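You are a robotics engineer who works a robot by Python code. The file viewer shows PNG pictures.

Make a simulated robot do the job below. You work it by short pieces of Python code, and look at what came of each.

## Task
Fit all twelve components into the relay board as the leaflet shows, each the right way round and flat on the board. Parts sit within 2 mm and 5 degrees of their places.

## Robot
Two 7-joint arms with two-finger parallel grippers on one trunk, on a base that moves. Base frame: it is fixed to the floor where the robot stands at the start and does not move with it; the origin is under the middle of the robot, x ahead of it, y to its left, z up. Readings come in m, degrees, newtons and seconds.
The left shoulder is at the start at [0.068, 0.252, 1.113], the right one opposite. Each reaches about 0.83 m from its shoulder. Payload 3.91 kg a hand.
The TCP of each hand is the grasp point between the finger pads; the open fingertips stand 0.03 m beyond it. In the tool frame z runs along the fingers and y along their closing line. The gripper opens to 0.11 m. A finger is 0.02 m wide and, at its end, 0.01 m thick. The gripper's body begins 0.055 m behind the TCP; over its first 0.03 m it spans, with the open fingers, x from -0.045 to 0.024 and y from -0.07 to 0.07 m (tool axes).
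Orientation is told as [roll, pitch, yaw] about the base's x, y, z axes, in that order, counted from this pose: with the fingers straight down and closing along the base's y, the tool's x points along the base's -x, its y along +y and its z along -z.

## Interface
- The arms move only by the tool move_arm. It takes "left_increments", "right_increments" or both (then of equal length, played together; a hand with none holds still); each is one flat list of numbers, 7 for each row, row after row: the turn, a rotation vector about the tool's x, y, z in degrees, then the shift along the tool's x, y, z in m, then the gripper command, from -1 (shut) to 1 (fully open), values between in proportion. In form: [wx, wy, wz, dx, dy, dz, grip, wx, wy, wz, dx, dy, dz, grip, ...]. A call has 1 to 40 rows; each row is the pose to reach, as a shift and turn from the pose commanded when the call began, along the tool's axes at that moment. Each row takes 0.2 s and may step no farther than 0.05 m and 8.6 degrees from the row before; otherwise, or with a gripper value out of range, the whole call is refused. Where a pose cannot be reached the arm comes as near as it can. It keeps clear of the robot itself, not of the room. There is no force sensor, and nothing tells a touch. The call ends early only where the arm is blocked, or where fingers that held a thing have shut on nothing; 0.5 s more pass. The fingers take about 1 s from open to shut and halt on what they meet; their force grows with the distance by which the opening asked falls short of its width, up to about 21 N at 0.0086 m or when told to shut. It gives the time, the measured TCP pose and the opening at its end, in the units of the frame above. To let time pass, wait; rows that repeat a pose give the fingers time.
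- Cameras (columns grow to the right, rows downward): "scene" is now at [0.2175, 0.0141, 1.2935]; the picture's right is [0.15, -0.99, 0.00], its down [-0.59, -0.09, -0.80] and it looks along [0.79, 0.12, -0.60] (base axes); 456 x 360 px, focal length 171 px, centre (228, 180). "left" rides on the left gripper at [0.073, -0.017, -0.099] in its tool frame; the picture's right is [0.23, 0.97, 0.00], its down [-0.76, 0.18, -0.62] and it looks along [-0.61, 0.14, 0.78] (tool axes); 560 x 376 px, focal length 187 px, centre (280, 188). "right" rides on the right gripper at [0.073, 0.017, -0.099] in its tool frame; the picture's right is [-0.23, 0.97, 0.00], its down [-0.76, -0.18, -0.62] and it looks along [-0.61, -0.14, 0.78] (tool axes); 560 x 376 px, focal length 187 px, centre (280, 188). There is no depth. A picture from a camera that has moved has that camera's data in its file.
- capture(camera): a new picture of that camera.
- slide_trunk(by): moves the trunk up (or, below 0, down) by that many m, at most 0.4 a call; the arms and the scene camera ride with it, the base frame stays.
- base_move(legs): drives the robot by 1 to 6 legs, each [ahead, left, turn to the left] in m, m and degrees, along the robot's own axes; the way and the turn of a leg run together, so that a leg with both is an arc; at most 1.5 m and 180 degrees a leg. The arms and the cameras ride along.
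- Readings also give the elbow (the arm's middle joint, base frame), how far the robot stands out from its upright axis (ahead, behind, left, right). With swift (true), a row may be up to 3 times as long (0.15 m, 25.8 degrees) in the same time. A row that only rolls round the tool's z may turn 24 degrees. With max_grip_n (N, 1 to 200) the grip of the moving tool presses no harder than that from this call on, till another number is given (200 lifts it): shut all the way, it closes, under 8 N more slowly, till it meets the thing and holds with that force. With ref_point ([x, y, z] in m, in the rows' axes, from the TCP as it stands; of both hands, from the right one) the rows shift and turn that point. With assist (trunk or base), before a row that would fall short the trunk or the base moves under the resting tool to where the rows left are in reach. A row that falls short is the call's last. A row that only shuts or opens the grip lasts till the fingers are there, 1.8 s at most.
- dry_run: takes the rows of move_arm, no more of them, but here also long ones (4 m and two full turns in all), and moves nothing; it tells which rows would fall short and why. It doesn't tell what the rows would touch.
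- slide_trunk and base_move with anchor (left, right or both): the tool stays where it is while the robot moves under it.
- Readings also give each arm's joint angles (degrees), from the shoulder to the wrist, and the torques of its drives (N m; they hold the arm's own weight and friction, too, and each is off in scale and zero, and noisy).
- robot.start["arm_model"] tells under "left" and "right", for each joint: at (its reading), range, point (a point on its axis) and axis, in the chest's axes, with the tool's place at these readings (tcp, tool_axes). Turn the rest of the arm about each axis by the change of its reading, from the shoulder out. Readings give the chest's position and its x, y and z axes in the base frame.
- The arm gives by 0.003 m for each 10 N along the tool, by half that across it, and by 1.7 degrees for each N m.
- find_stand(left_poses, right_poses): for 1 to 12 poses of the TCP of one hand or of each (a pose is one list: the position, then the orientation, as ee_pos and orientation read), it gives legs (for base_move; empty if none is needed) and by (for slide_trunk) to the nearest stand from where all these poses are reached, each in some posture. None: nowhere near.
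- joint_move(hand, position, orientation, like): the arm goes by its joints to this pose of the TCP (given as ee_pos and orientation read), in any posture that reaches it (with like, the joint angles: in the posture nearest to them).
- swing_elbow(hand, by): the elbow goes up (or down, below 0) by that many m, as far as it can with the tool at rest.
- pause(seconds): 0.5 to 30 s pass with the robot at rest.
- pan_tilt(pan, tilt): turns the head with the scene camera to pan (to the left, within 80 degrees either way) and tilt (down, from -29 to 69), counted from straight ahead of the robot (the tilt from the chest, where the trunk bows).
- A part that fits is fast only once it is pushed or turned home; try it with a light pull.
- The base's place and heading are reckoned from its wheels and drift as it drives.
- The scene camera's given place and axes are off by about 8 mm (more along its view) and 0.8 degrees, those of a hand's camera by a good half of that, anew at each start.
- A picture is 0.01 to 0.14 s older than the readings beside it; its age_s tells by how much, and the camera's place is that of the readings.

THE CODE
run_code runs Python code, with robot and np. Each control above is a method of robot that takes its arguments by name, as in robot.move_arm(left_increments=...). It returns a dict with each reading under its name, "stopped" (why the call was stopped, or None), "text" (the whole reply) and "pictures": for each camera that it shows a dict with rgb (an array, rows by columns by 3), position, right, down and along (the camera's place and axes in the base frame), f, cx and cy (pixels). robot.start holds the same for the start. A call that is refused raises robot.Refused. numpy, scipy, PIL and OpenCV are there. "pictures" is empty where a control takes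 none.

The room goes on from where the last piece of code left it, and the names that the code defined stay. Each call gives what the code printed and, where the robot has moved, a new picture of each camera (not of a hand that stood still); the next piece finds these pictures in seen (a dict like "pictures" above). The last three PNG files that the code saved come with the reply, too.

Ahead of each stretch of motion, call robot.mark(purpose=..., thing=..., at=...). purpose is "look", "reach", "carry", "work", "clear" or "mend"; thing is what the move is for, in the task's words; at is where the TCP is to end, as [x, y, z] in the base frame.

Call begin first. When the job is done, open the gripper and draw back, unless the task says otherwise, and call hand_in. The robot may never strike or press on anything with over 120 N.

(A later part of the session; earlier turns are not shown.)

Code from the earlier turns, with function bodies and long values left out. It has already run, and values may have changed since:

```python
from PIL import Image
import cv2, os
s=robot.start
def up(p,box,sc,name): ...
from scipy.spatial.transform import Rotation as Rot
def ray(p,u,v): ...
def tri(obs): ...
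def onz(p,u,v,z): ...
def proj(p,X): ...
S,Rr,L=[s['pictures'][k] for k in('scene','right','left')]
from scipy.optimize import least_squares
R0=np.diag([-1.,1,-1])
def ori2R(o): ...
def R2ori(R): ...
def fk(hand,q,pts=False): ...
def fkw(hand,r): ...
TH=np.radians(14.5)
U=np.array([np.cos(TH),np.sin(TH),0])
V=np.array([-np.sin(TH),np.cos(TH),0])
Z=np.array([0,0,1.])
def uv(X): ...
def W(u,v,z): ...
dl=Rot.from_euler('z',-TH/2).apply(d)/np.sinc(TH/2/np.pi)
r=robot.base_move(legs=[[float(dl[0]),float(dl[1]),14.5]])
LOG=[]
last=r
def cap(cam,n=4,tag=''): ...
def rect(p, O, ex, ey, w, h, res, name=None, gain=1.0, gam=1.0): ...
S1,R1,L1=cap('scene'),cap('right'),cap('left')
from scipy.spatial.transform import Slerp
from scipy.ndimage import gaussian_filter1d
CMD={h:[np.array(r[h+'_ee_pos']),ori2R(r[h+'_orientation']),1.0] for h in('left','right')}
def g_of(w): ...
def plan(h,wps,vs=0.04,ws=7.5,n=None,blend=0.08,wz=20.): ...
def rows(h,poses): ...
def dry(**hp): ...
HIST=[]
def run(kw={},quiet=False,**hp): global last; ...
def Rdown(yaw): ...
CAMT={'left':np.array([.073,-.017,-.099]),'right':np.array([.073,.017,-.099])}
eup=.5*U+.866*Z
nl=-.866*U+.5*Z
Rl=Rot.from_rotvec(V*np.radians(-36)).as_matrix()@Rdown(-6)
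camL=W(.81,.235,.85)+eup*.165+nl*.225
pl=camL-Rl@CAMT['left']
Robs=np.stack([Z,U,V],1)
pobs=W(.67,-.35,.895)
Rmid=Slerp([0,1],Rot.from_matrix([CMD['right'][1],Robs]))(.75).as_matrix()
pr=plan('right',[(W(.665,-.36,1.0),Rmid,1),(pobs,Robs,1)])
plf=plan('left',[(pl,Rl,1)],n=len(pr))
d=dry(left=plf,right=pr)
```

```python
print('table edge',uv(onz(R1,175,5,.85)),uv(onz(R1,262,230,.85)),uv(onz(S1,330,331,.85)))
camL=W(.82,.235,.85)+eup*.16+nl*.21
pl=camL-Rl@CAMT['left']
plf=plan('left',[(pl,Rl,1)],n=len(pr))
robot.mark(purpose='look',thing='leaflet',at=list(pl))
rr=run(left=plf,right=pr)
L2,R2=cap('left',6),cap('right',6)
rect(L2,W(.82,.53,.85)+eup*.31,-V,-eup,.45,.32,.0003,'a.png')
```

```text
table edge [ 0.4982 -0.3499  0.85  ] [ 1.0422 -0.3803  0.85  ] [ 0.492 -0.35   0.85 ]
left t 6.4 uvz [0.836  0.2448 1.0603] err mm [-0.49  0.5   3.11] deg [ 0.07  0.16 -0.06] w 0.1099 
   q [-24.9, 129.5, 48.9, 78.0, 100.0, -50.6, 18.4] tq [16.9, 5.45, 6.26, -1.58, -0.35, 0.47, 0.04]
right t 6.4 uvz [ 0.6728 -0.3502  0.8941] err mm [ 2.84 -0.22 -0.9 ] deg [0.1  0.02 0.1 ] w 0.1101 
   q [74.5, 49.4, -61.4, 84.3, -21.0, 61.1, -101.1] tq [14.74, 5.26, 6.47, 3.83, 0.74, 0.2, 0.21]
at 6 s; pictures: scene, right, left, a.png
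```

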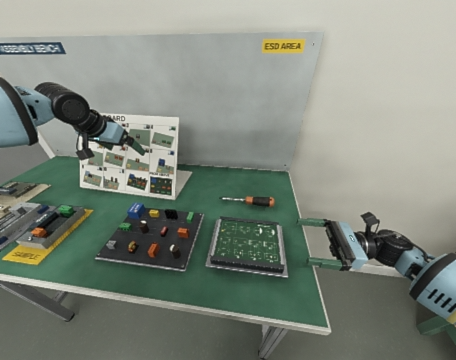

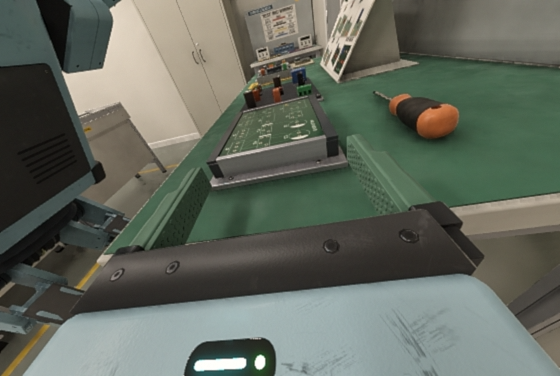

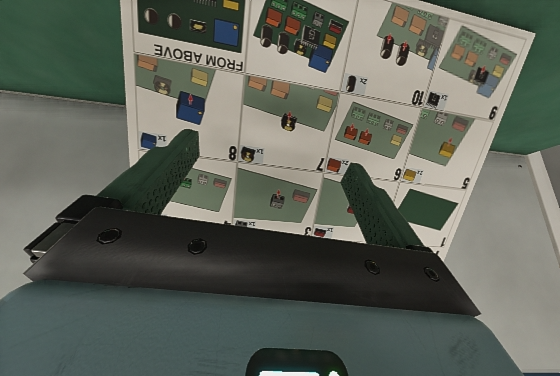

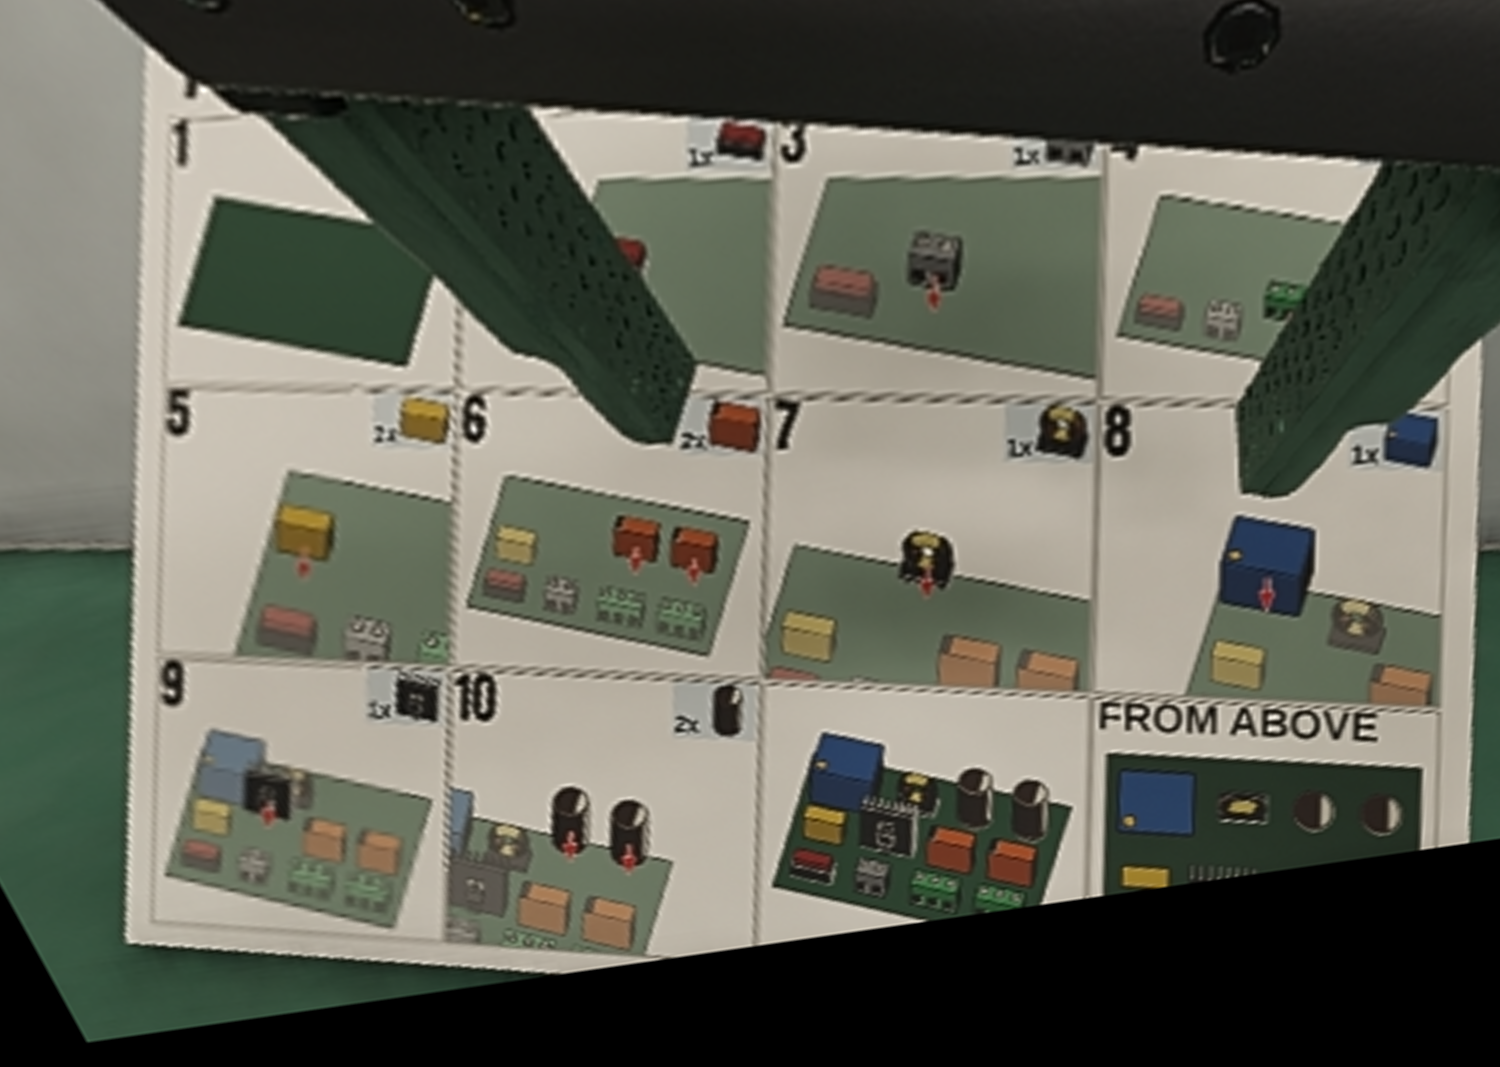

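```python
O=W(.82,.53,.85)+eup*.31
def lp(x,y,w,h,res=.0001,name=None,p=None): return rect(p or L2,O-V*x*.0003-eup*y*.0003,-V,-eup,w*.0003,h*.0003,res,name,gam=.7)
lp(760,690,680,260,.00013,'a.png');lp(150,660,620,300,.00013,'b.png');lp(450,130,900,540,.00018,'c.png')
```

```text
at 6 s; pictures: a.png, b.png, c.png
```

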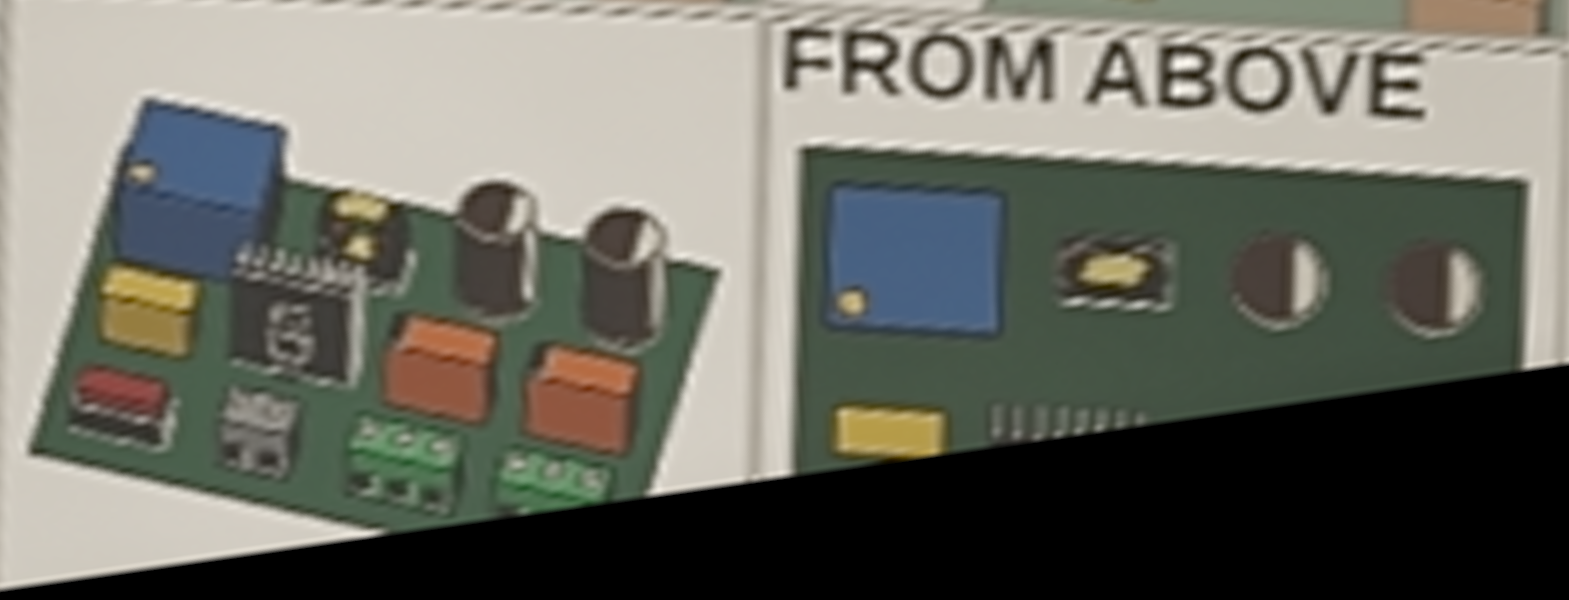

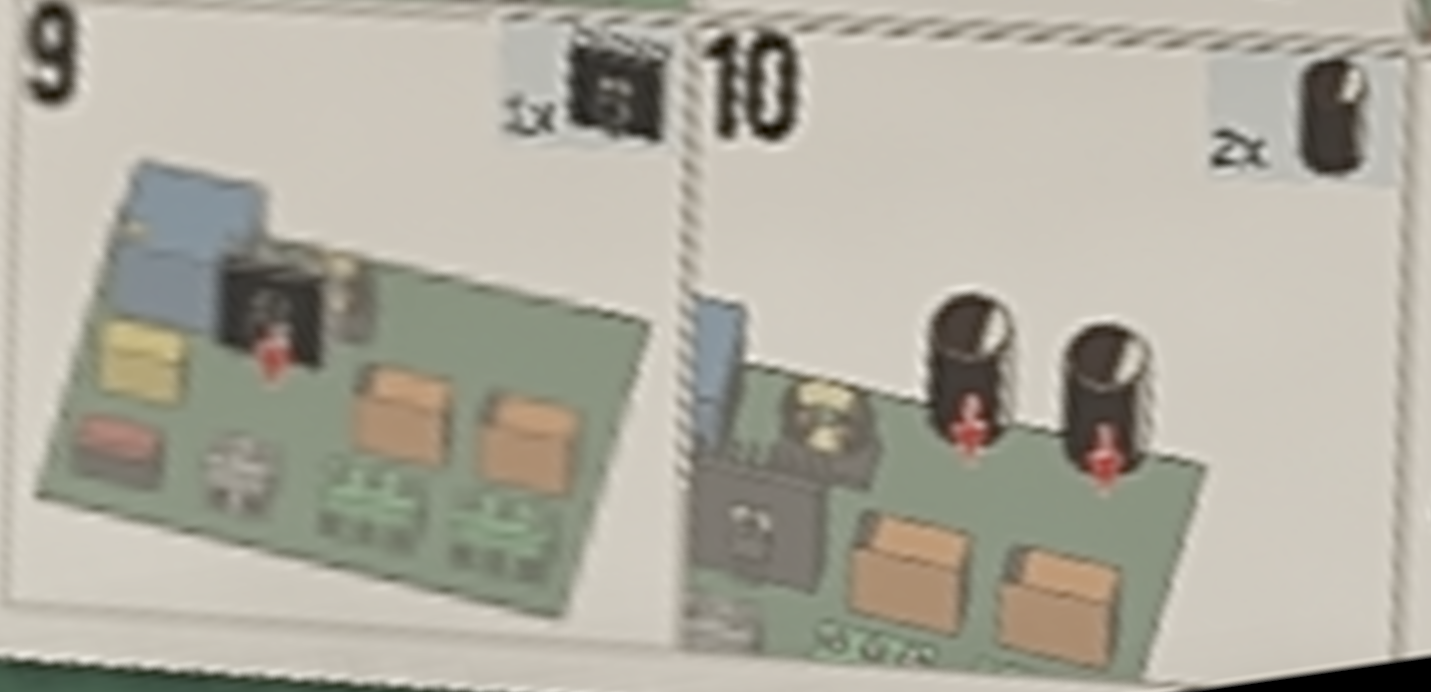

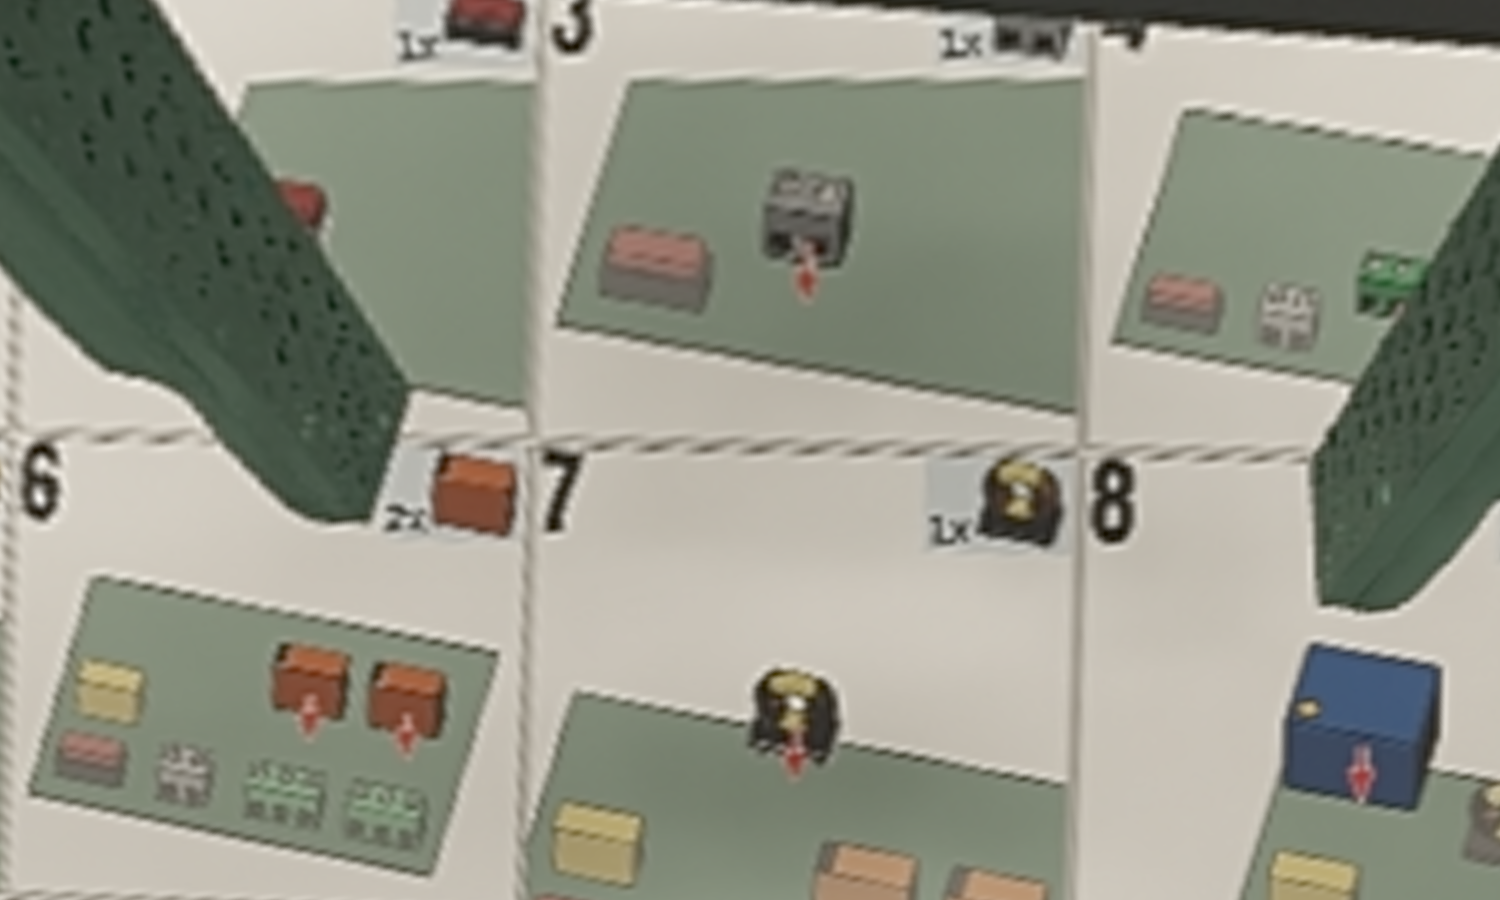

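```python
def camR(p):
    M=np.stack([p['right'],p['down'],p['along']],1);u_,_,vt=np.linalg.svd(M);return u_@vt
for a,b,c_ in((S,L,Rr),(S1,L1,R1)):
    print(a['position'],b['position'],c_['position'])
    print(camR(a).T@(b['position']-a['position']),camR(a).T@(c_['position']-a['position']),np.linalg.norm(b['position']-c_['position']),np.degrees(Rot.from_matrix(camR(b).T@camR(c_)).as_rotvec()))
for rd,p,h in((s,L,'left'),(r,L1,'left'),(rr,L2,'left'),(s,Rr,'right'),(r,R1,'right'),(rr,R2,'right')):
    R=ori2R(rd[h+'_orientation']);print(h,R.T@(p['position']-rd[h+'_ee_pos']),np.degrees(Rot.from_matrix(R.T@camR(p)).as_rotvec()), 'fk',fkw(h,rd)[1].T@(p['position']-fkw(h,rd)[0]))
for p,h in((L2,'left'),(R2,'right')):
    print('cmd',CMD[h][1].T@(p['position']-CMD[h][0]),np.degrees(Rot.from_matrix(CMD[h][1].T@camR(p)).as_rotvec()))
print(rr['pictures']['left']['position'],L2['position'],seen['left']['position'],[robot.capture(camera='left')['pictures']['left']['position'] for i in range(3)])
print(rr['pictures']['scene']['position'],S1['position'])
print(rr['text'])
```

```text
[0.2175 0.0141 1.2935] [0.348  0.2841 1.31  ] [ 0.4247 -0.0253  1.2463]
[-0.2476 -0.1144  0.1257] [ 0.0697 -0.0812  0.1878] 0.32506759297106197 [  0.0835 -16.4145  20.4478]
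[ 0.401  -0.0634  1.2935] [0.4625 0.2312 1.3108] [ 0.6094 -0.053   1.2474]
[-0.2491 -0.1148  0.125 ] [ 0.0695 -0.0806  0.1853] 0.32614231556178047 [  0.1504 -16.4249  20.6159]
left [ 0.0735 -0.0189 -0.0992] [-32.5554 -25.83    73.8086] fk [ 0.0739 -0.0184 -0.0975]
left [ 0.0743 -0.0171 -0.1005] [-32.6726 -25.8087  73.7111] fk [ 0.0757 -0.0168 -0.1001]
left [ 0.0735 -0.0187 -0.0967] [-32.6227 -25.8427  73.6757] fk [ 0.0738 -0.0186 -0.0984]
right [ 0.0719  0.0169 -0.0991] [-27.49   -34.3598  98.7165] fk [ 0.0718  0.0173 -0.0976]
right [ 0.0735  0.0173 -0.0997] [-27.4562 -34.4023  98.7327] fk [ 0.0753  0.0173 -0.1004]
right [ 0.0735  0.016  -0.0989] [-27.4542 -34.4859  98.8294] fk [ 0.0739  0.016  -0.0984]
cmd [ 0.0718 -0.0179 -0.0998] [-32.4975 -25.7363  73.8027]
cmd [ 0.0724  0.0191 -0.0992] [-27.2922 -34.5071  98.8272]
Traceback (most recent call last):
  File "code10", line 11, in <module>
    print(rr['pictures']['left']['position'],L2['position'],seen['left']['position'],[robot.capture(camera='left')['pictures']['left']['position'] for i in range(3)])
          ~~~~~~~~~~~~~~^^^^^^^^
KeyError: 'left'
at 6 s; pictures: none, as the robot has not moved
```

```python
_cap=cap
def cap(cam,n=5,tag=''):
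    p=_cap(cam,n,tag);p['cmd']={h:[np.copy(x) for x in CMD[h]] for h in CMD};return p
for p in(L2,R2): p['cmd']={h:[np.copy(x) for x in CMD[h]] for h in CMD}
for p in(L1,R1): p['cmd']={h:[np.array(r[h+'_ee_pos']),ori2R(r[h+'_orientation']),1.0] for h in CMD}
robot.mark(purpose='reach',thing='fuse',at=list(W(.672,.069,.895)))
ps=plan('left',[(W(.665,.069,.975),Rdown(0),g_of(.04))])
rr=run(left=ps)
L3,R3=cap('left'),cap('right')
up(L3,(0,0,560,250),2.8,'a.png')
rect(L3,W(.80,.30,.86),-V,-U,.62,.28,.0004,'b.png');
```

```text
left t 8.4 uvz [0.666  0.0695 0.9743] err mm [ 1.    0.46 -0.7 ] deg [ 0.1 -0.1  0.1] w 0.0395 
   q [-25.3, 138.6, 50.0, 104.1, 113.0, -71.1, 50.1] tq [16.69, 2.72, 6.46, -1.97, 0.0, -0.06, -0.05]
at 8 s; pictures: scene, right, left, a.png, b.png
```

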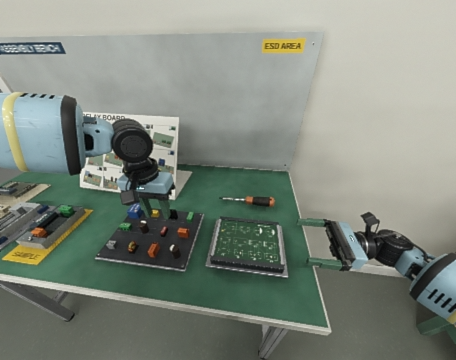

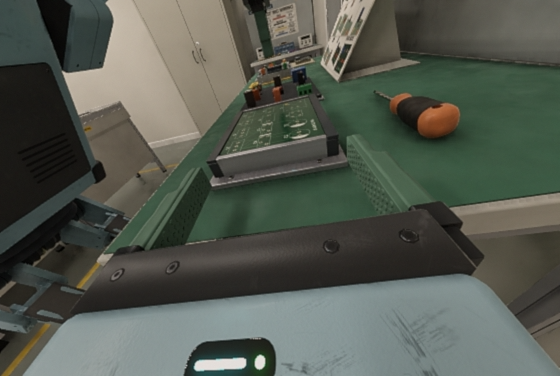

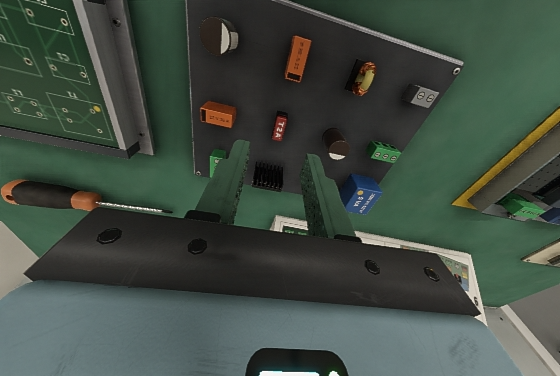

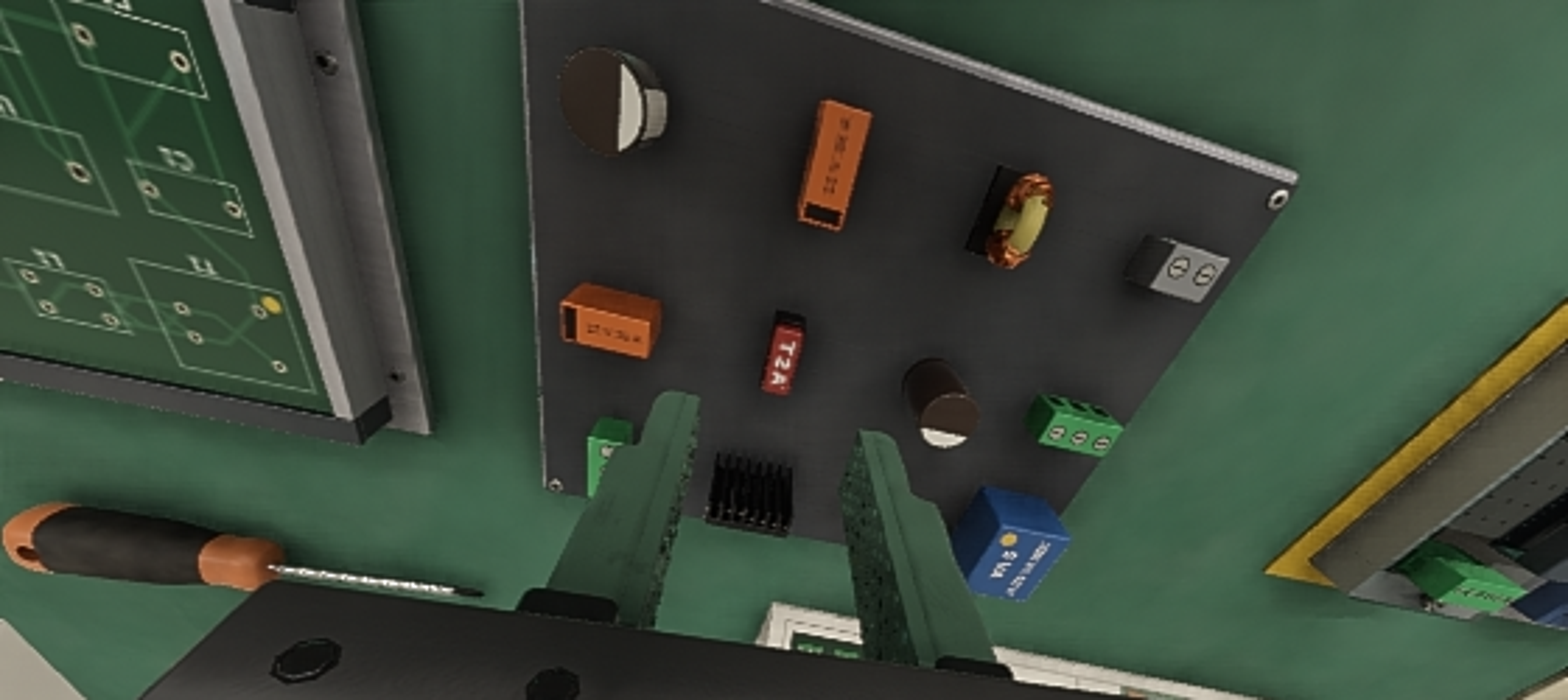

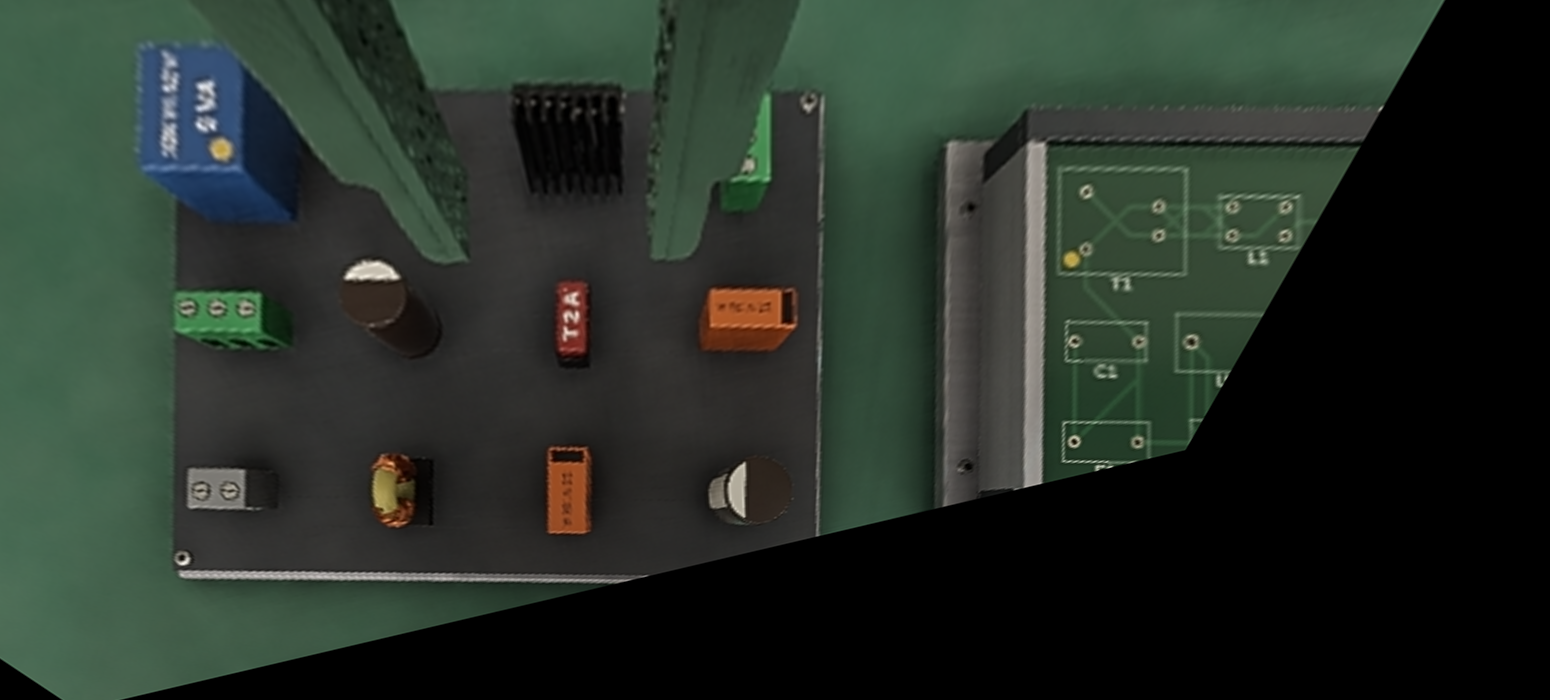

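```python
from PIL import ImageDraw
def zoom(p,box,sc,segs=(),pts=(),cam=None,gam=.7,name=None,grid=False,col=(255,0,255)):
    x0,y0,x1,y1=[int(round(b)) for b in box]
    src=p.get('img',p['rgb']).astype(np.float32)
    xs=(x0+(np.arange(int((x1-x0)*sc))+.5)/sc-.5).astype(np.float32);ys=(y0+(np.arange(int((y1-y0)*sc))+.5)/sc-.5).astype(np.float32)
    mx,my=np.meshgrid(xs,ys);a=cv2.remap(src,mx,my,cv2.INTER_CUBIC)
    im=Image.fromarray((255*(np.clip(a,0,255)/255)**gam).astype(np.uint8));d=ImageDraw.Draw(im)
    T=lambda q:((q[0]-x0)*sc,(q[1]-y0)*sc)
    for sg in segs:
        q=[proj(cam or p,x) if len(x)==3 else x for x in sg[:2]];d.line([T(q[0]),T(q[1])],fill=sg[2] if len(sg)>2 else col,width=1)
    for x in pts:
        q=T(proj(cam or p,x) if len(x)==3 else x);d.ellipse([q[0]-2,q[1]-2,q[0]+2,q[1]+2],fill=(0,255,255))
    if grid:
        for x in range(x0+(-x0)%grid,x1,grid): d.line([T((x,y0)),(T((x,y0))[0],8)],fill='yellow');d.text((T((x,y0))[0]+2,8),str(x),fill='yellow')
        for y in range(y0+(-y0)%grid,y1,grid): d.line([T((x0,y)),(8,T((x0,y))[1])],fill='yellow');d.text((10,T((x0,y))[1]-5),str(y),fill='yellow')
    if name: im.save(name)
    return im
def tile(ims,name,nc=None):
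    nc=nc or len(ims);w=max(i.width for i in ims);h=max(i.height for i in ims);nr=-(-len(ims)//nc)
    o=Image.new('RGB',(w*nc,h*nr))
    for k,i in enumerate(ims): o.paste(i,((k%nc)*w,(k//nc)*h))
    o.save(name)
def mkcam(t,R,f=186.6,cx=280.,cy=188.): return dict(position=np.asarray(t),right=R[:,0],down=R[:,1],along=R[:,2],f=f,cx=cx,cy=cy)
HE0={'left':(np.array([.0733,-.0172,-.0992]),Rot.from_rotvec([-32.617,-25.827,73.732],degrees=True).as_matrix()),
     'right':(np.array([.0733,.0172,-.0992]),Rot.from_rotvec([-27.467,-34.416,98.76],degrees=True).as_matrix())}
def boxsegs(lo,hi,R=np.eye(3),t=np.zeros(3)):
    import itertools
    C=[np.array(c) for c in itertools.product(*zip(lo,hi))];out=[]
    for i in range(8):
        for b in(1,2,4):
            if not i&b: out.append((R@C[i]+t,R@C[i|b]+t))
    return out
def fingers(w): return boxsegs([-.01,w/2,-.03],[.01,w/2+.01,.03])+boxsegs([-.01,-w/2-.01,-.03],[.01,-w/2,.03])
c0=mkcam(*HE0['left'])
tile([zoom(L2,(140,120,210,200),10,fingers(.11),cam=c0,grid=10,gam=.5),zoom(L2,(330,150,400,230),10,fingers(.11),cam=c0,grid=10,gam=.5)],'a.png')
tile([zoom(L3,(200,130,270,210),10,fingers(.0395),cam=c0,grid=10),zoom(L3,(285,140,355,220),10,fingers(.0395),cam=c0,grid=10)],'b.png')
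```

```text
at 8 s; pictures: a.png, b.png
```

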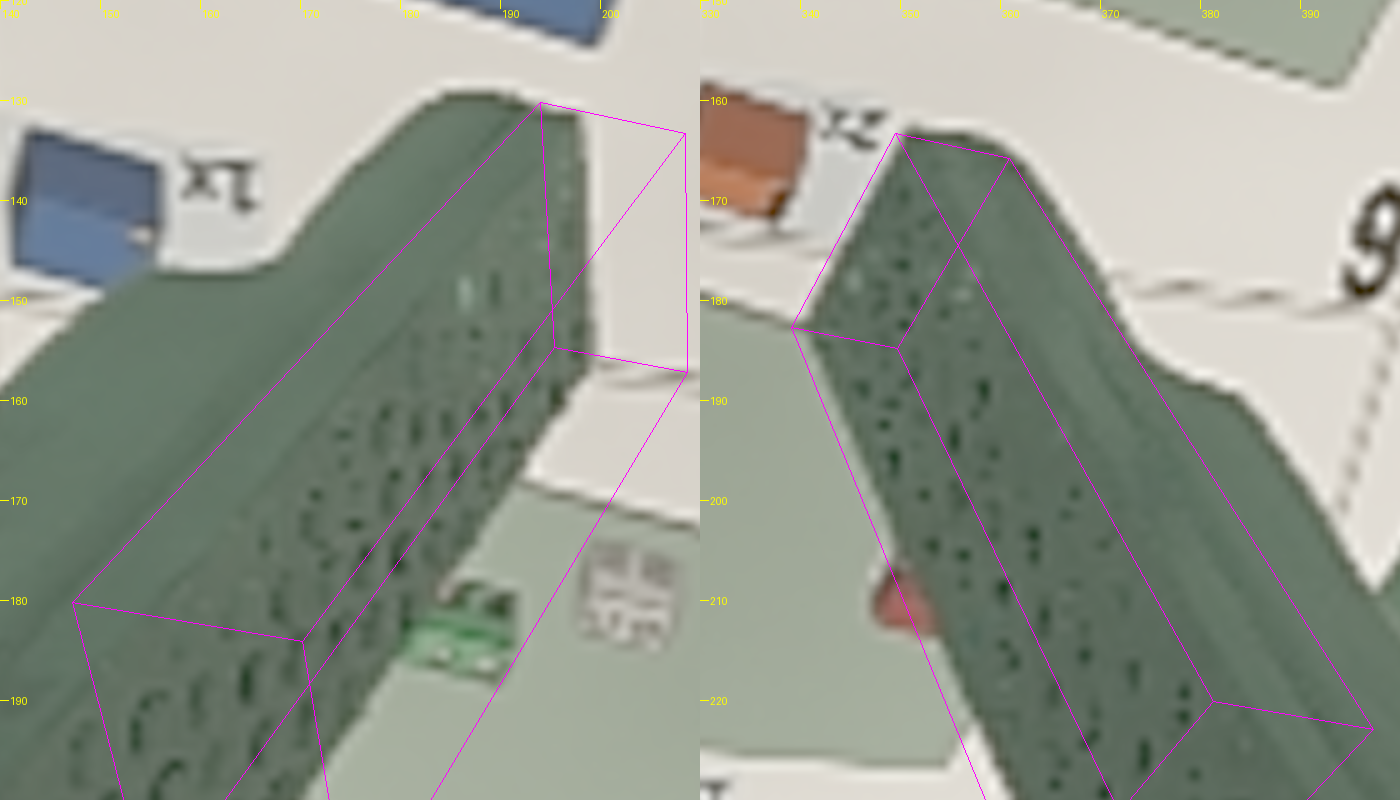

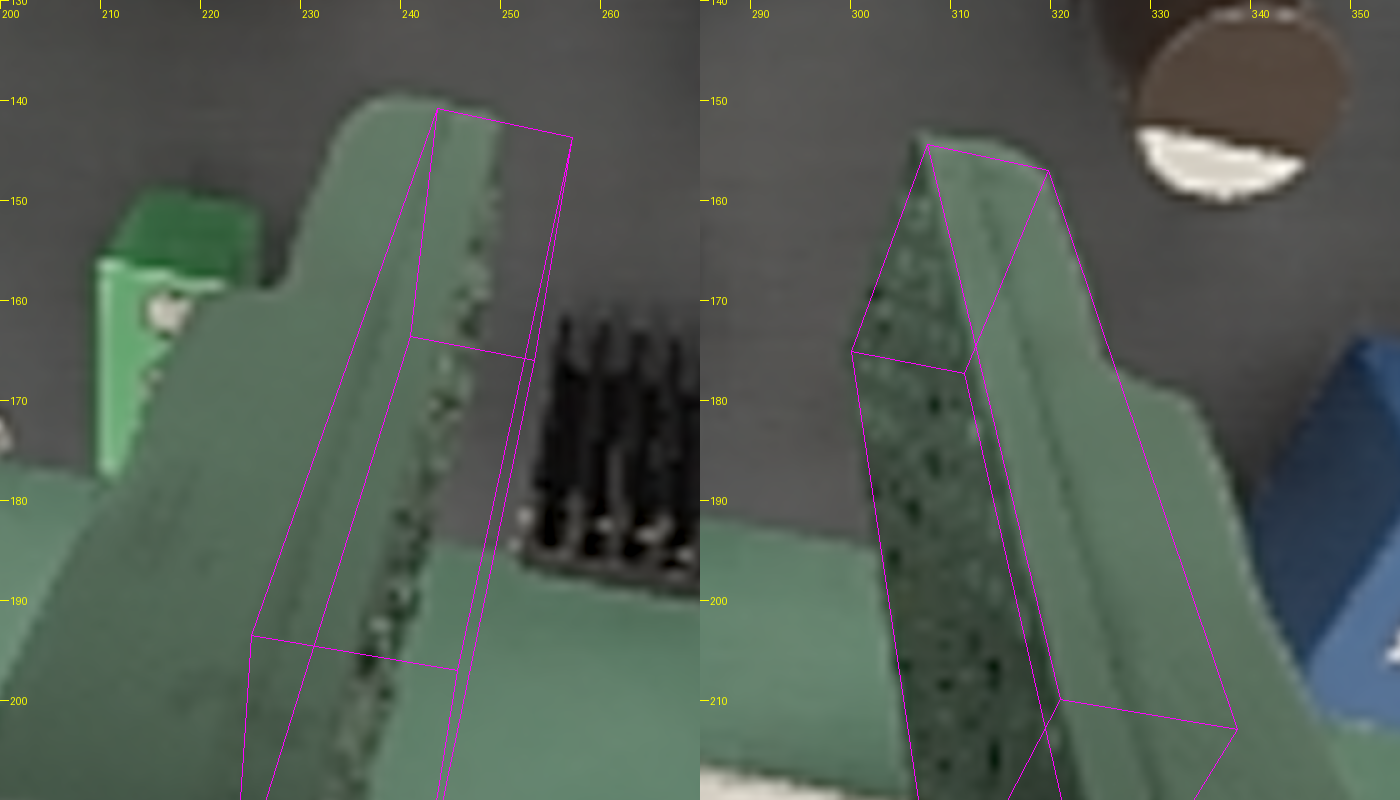

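```python
from scipy.ndimage import map_coordinates
def edgepts(p,a,b,rng=2.5,step=1.5,wv=None,sign=0,trim=0.,along=1.0):
    """subpixel edge points near the 2D segment a-b; returns pts, strength"""
    img=p.get('img',p['rgb']).astype(np.float32);a=np.array(a,float);b=np.array(b,float)
    Ln=np.linalg.norm(b-a);t=(b-a)/Ln;n=np.array([-t[1],t[0]])
    if Ln<=2*trim: return np.zeros((0,2)),np.zeros(0)
    ss=np.linspace(trim,Ln-trim,max(2,int((Ln-2*trim)/step)+1));ds=np.arange(-rng-1.5,rng+1.51,.1)
    acc=0
    for o in(-along,-along/2,0,along/2,along):
        Q=(a+(ss[:,None,None]+o)*t+ds[None,:,None]*n-.5).astype(np.float32)
        acc=acc+cv2.remap(img,Q[...,0],Q[...,1],cv2.INTER_CUBIC,borderMode=cv2.BORDER_REPLICATE)/5
    g=gaussian_filter1d(acc,4,axis=1,order=1)*10
    m=np.linalg.norm(g,axis=2) if wv is None else (g@np.array(wv,float))
    if wv is not None: m=np.abs(m) if sign==0 else m*sign
    ok=np.abs(ds)<=rng+1e-6;m2=np.where(ok,m,-1e9);k=m2.argmax(1);i=np.arange(len(ss))
    y0,y1,y2=m[i,k-1],m[i,k],m[i,k+1];den=y0-2*y1+y2
    d=ds[k]+np.where(den<0,.1*np.clip(.5*(y0-y2)/np.where(den<0,den,-1),-1,1),0)
    good=(y1>=y0)&(y1>=y2)
    return (a+ss[:,None]*t+d[:,None]*n)[good],y1[good]
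def linetest(p,a,b,**k):
    q,w=edgepts(p,a,b,**k);a=np.array(a,float);t=(b-a)/np.linalg.norm(b-a);n=np.array([-t[1],t[0]])
    x=(q-a)@t;y=(q-a)@n;x=x/x.max()*2-1
    for it in range(3):
        c=np.polyfit(x,y,2);e=y-np.polyval(c,x);m=np.abs(e)<2.5*e.std();x,y=x[m],y[m]
    print(a,b,'sag px',c,'rms',e.std().round(3),len(x))
linetest(L,(45,91),(555,75),rng=3,wv=(1,1,1),sign=1)
linetest(L1,(200,3),(555,108),rng=4,wv=(1,1,1),sign=1)
linetest(L2,(120.5,2),(130,165),rng=3,wv=(1,1,1),sign=-1)
linetest(L2,(533,36),(448,250),rng=3,wv=(1,1,1),sign=1)
linetest(L3,(186,2),(194,172),rng=3,wv=(1,1,1),sign=-1)
linetest(L3,(292,2),(460,61),rng=3,wv=(1,1,1),sign=1)
linetest(L2,(135,211),(420,246),rng=4,wv=(1,1,1),sign=-1)
```

```text
[45. 91.] (555, 75) sag px [-0.0137  1.4759 -0.0542] rms 0.153 323
[200.   3.] (555, 108) sag px [-3.2233 -2.5288  3.3199] rms 0.703 128
[120.5   2. ] (130, 165) sag px [-0.0251 -0.039   0.3096] rms 0.143 109
[533.  36.] (448, 250) sag px [ 0.0097  0.7948 -1.0407] rms 0.048 154
[186.   2.] (194, 172) sag px [-0.0478 -0.1853  0.3857] rms 0.151 114
[292.   2.] (460, 61) sag px [-0.293  -0.271  -0.0264] rms 0.163 117
[135. 211.] (420, 246) sag px [-2.2688  0.4322  3.0146] rms 0.748 159
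at 8 s; pictures: none, as the robot has not moved
```

```python
def r2px(p,x,y,z=.86): return proj(p,W(.80-y*.0004,.30-x*.0004,z))
padR1=dict(T1=[(1016,204),(1015,258),(1083,218),(1083,245)],L1=[(1149,218),(1149,246),(1200,220),(1200,248)],C2=[(1263,235),(1288,236)],C3=[(1360,238),(1385,238)],
 C1=[(1003,343),(1063,343)],U1=[(1110,344),(1179,346)],K1=[(1229,338),(1229,358),(1267,359),(1289,339)],K2=[(1334,339),(1334,359),(1374,360),(1395,340)],
 F1=[(1002,436),(1062,437)],J1=[(1125,438),(1151,439)],J2=[(1223,440),(1250,441),(1276,441)],J3=[(1335,442),(1362,443),(1389,443)])
padL3=dict(T1=[(1087,191),(1086,249),(1159,207),(1159,236)],L1=[(1232,207),(1232,236),(1286,207),(1285,236)],C1=[(1075,341),(1139,341)],U1=[(1191,342)],F1=[(1074,441),(1138,442)])
for k in padL3:
    for a,b in zip(padR1[k],padL3[k]):
        x,e=tri([(R1,*r2px(R1,*a)),(L3,*r2px(L3,*b))]);print(k,uv(x),e)
# finger edges
FE=[]
def addfe(p,w,side,kind,a,b,**k):
    q,wt=edgepts(p,a,b,rng=2,**k);FE.append((w,side,kind,q,p['id']))
addfe(L2,.11,-1,'tip',(198.1,134),(199.3,154));addfe(L2,.11,1,'tip',(349.6,164.5),(341.5,180.5))
addfe(L2,.11,-1,'far',(198.3,158),(170.3,199));addfe(L2,.11,1,'far',(341.7,184.5),(362,229))
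addfe(L3,.04,-1,'tip',(249.8,144),(248,162));addfe(L3,.04,1,'tip',(306.2,155),(300.5,173))
addfe(L3,.04,-1,'far',(247.2,168),(236.3,209));addfe(L3,.04,1,'far',(300.1,177),(306.2,219))
tile([zoom(L2,(140,120,210,220),7,pts=[x for f_ in FE[:4] for x in f_[3]],gam=.5),zoom(L2,(330,150,400,250),7,pts=[x for f_ in FE[:4] for x in f_[3]],gam=.5)],'a.png')
zoom(L3,(190,130,360,245),8,pts=[x for f_ in FE[4:] for x in f_[3]],gam=.5,name='b.png',grid=10)
rect(L3,W(.75,-.08,.876),-V,-U,.12,.15,.00012,'c.png');
```

```text
T1 [ 0.7087 -0.1129  0.8852] [0.0005, 0.0005]
T1 [ 0.6883 -0.1125  0.8852] [0.0007, 0.0007]
T1 [ 0.7031 -0.138   0.8855] [0.0007, 0.0007]
T1 [ 0.6929 -0.138   0.8855] [0.0008, 0.0008]
L1 [ 0.7027 -0.1628  0.8864] [0.0008, 0.0008]
L1 [ 0.6924 -0.1627  0.8864] [0.0007, 0.0007]
L1 [ 0.7023 -0.1817  0.8864] [0.0005, 0.0005]
L1 [ 0.6921 -0.1816  0.8861] [0.0003, 0.0003]
C1 [ 0.656  -0.1082  0.8857] [0.001, 0.001]
C1 [ 0.656  -0.1306  0.8859] [0.001, 0.001]
U1 [ 0.6555 -0.1482  0.8865] [0.0011, 0.0011]
F1 [ 0.6211 -0.1077  0.8859] [0.0013, 0.0013]
F1 [ 0.6207 -0.1301  0.886 ] [0.0013, 0.0013]
at 8 s; pictures: a.png, b.png, c.png
```

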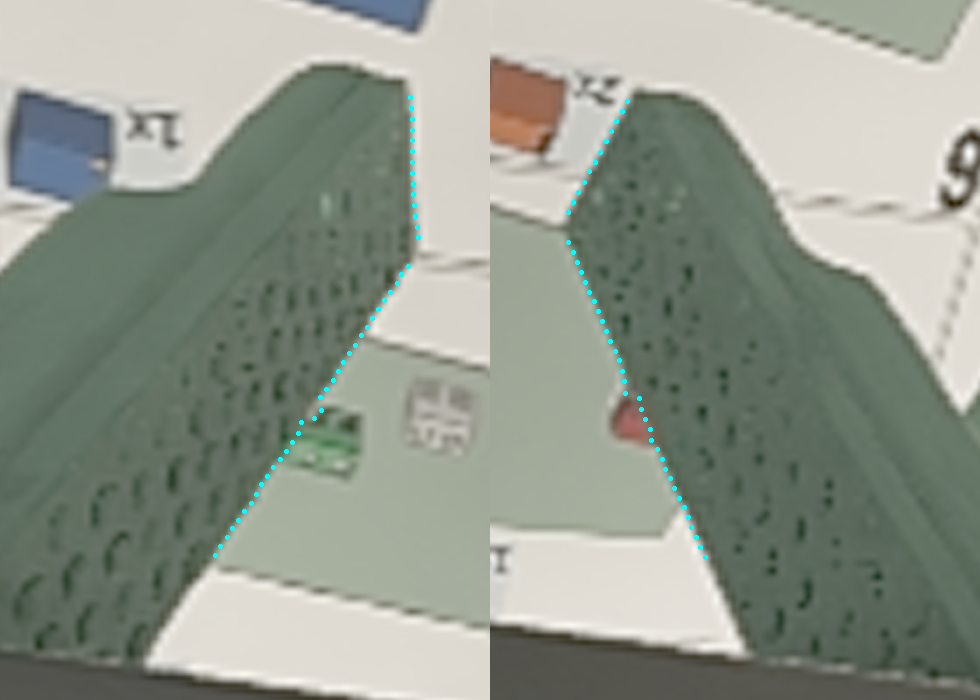

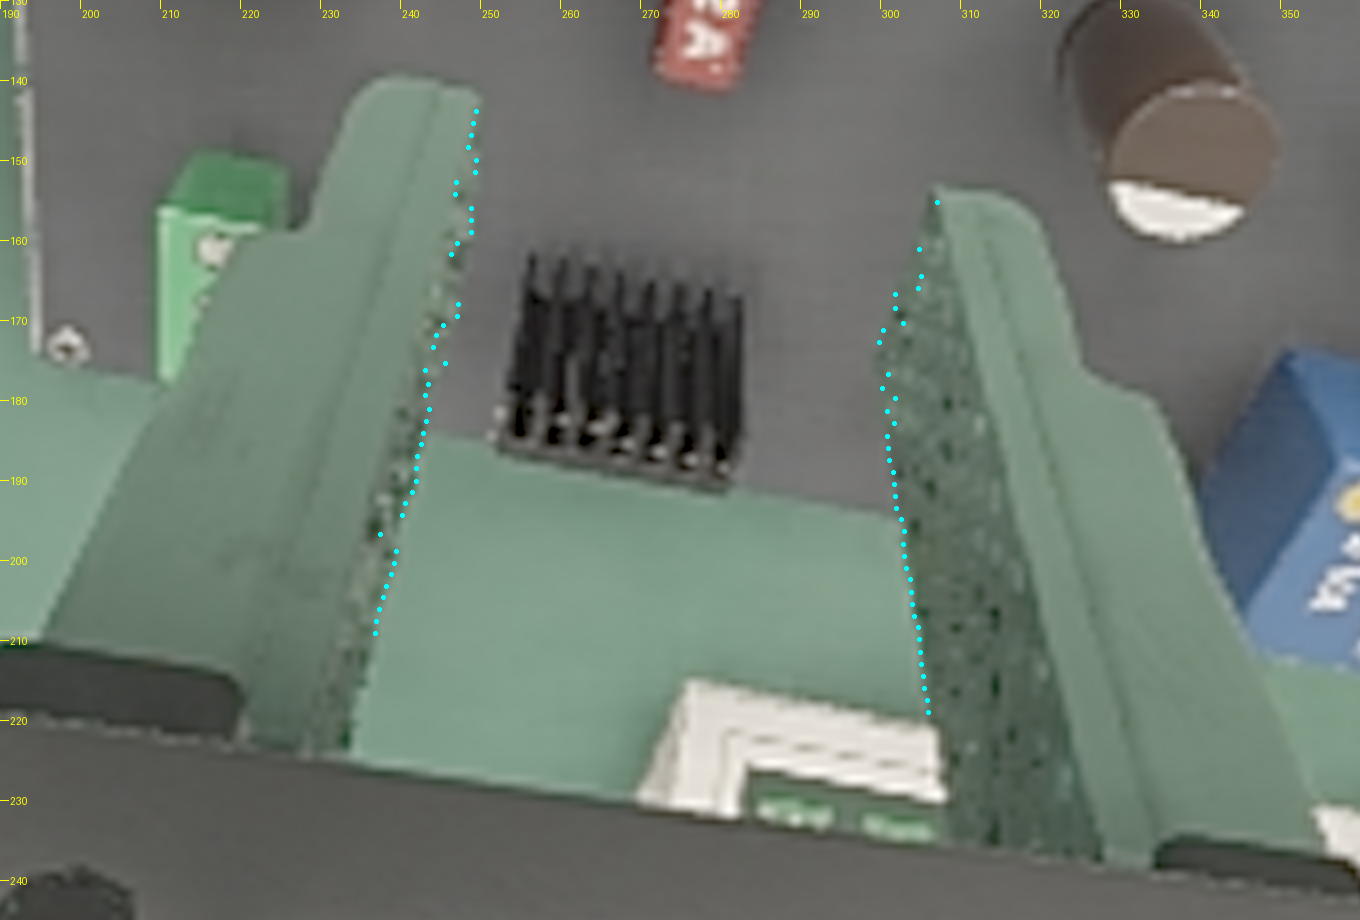

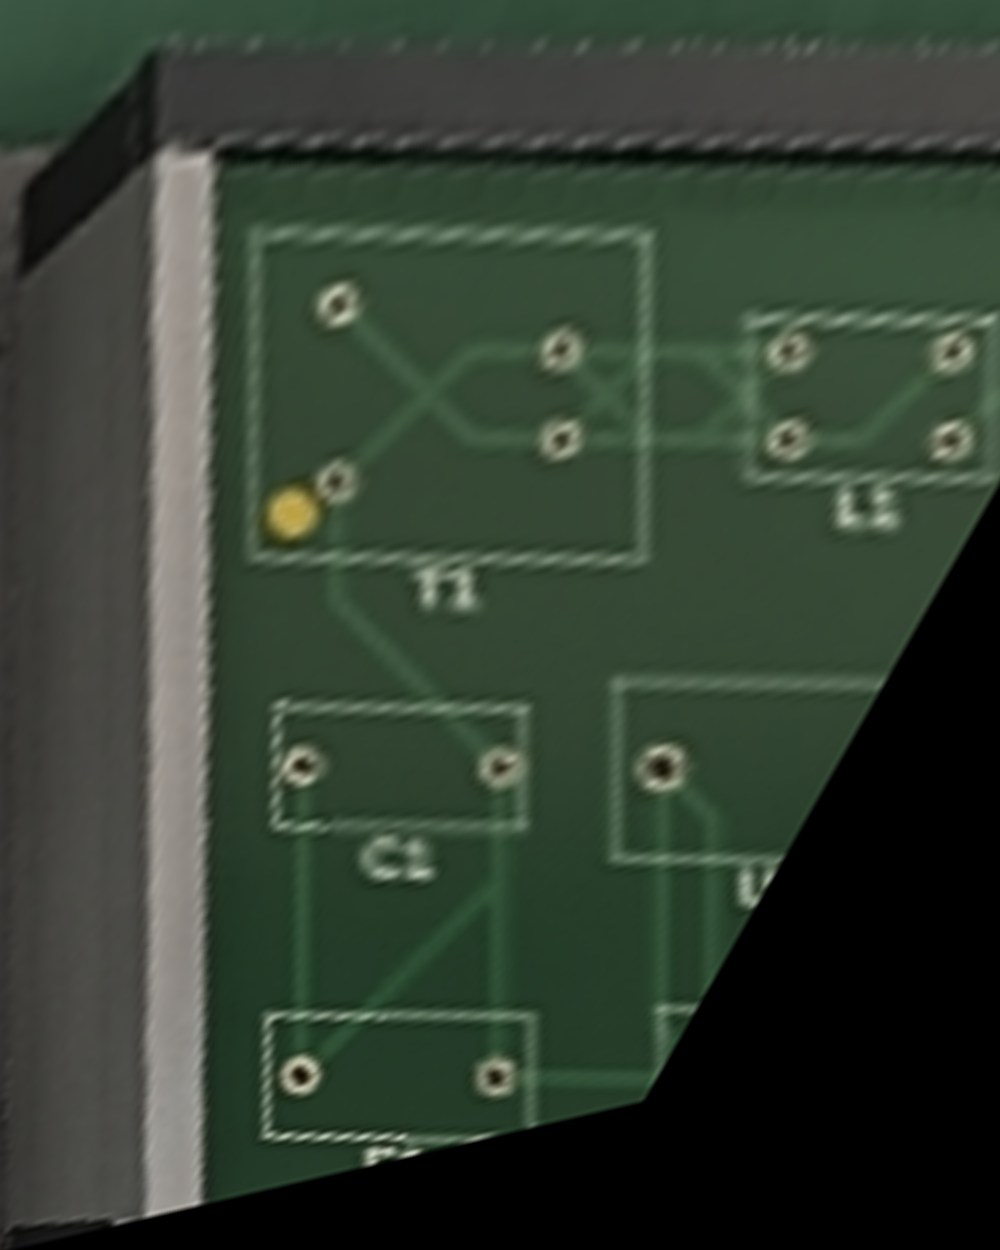

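```python
FE=FE[:4]
gw=dict(wv=(-.5,1,-.5))
addfe(L3,.04,-1,'tip',(249.8,144),(248,162),**gw);addfe(L3,.04,1,'tip',(306.2,155),(300.5,173),**gw)
addfe(L3,.04,-1,'far',(247.2,168),(243.5,182),**gw);addfe(L3,.04,1,'far',(300.1,177),(302.5,192),**gw)
addfe(L3,.04,-1,'far',(242.2,187),(234,220),wv=(1,1,1),sign=-1);addfe(L3,.04,1,'far',(302.8,197),(306.2,219),wv=(1,1,1),sign=1)
addfe(L2,.11,-1,'near',(191,129.8),(196.5,131));addfe(L2,.11,1,'near',(352,162.9),(356,163.6))
addfe(L3,.04,-1,'near',(242,140),(248,141.2));addfe(L3,.04,1,'near',(308.5,153.3),(313,154.2))
def lined(c,A,B,q):
    a,b=proj(c,np.array(A,float)),proj(c,np.array(B,float));t=(b-a)/np.linalg.norm(b-a);return (q-a)@np.array([-t[1],t[0]])
def he(h,x): return HE0[h][0]+x[:3]*1e-3,Rot.from_rotvec(x[3:6],degrees=True).as_matrix()@HE0[h][1]
def fres(c,d,hw=.01):
    out=[]
    for w,sd,kind,q,_ in FE:
        y=sd*(w/2+d*1e-3)
        A,B={'tip':([-hw,y,.03],[hw,y,.03]),'far':([-hw,y,.03],[-hw,y,-.02]),'near':([hw,y,.03],[hw,y+.01,.03])}[kind]
        out.append(lined(c,A,B,q))
    return out
for sd_ in(.01,2):
    f_=lambda x:np.concatenate([np.concatenate(fres(mkcam(*he('left',x)),x[6],.01+x[7]*1e-3))/.4,x[:3]/5,x[3:6]/.5,[x[6]/sd_,x[7]/sd_]])
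    o=least_squares(f_,np.zeros(8),loss='soft_l1');print(o.x,o.cost,np.sqrt(np.diag(np.linalg.inv(o.jac.T@o.jac))))
    print([(round(e.mean(),2),round(e.std(),2)) for e in fres(mkcam(*he('left',o.x)),o.x[6],.01+o.x[7]*1e-3)].__repr__().replace('np.float64',''))
```

```text
[-6.2508  3.3001  7.8926 -0.428   0.634   0.3358  0.1539 -0.0069] 73.0550508149848 [0.3603 0.2489 0.3548 0.0785 0.1977 0.0827 0.0707 0.0132]
[((0.18), (0.13)), ((-0.4), (0.04)), ((0.03), (0.28)), ((0.07), (0.25)), ((-0.33), (0.33)), ((0.33), (0.28)), ((0.05), (0.17)), ((-0.61), (0.1)), ((0.17), (0.23)), ((-0.37), (0.16)), ((0.55), (0.22)), ((0.37), (0.23)), ((0.25), (0.12)), ((0.18), (0.23))]
[-4.4191  2.7434  7.4401 -0.5469 -0.0165  0.1919  0.5266 -0.3327] 28.80871391262957 [0.3907 0.2153 0.3153 0.0677 0.204  0.0733 0.0608 0.0774]
[((-0.05), (0.13)), ((-0.1), (0.03)), ((0.0), (0.26)), ((0.06), (0.23)), ((-0.09), (0.33)), ((0.14), (0.26)), ((-0.25), (0.18)), ((-0.16), (0.1)), ((-0.05), (0.25)), ((0.04), (0.16)), ((0.3), (0.22)), ((-0.06), (0.24)), ((-0.05), (0.12)), ((-0.2), (0.23))]
at 8 s; pictures: none, as the robot has not moved
```

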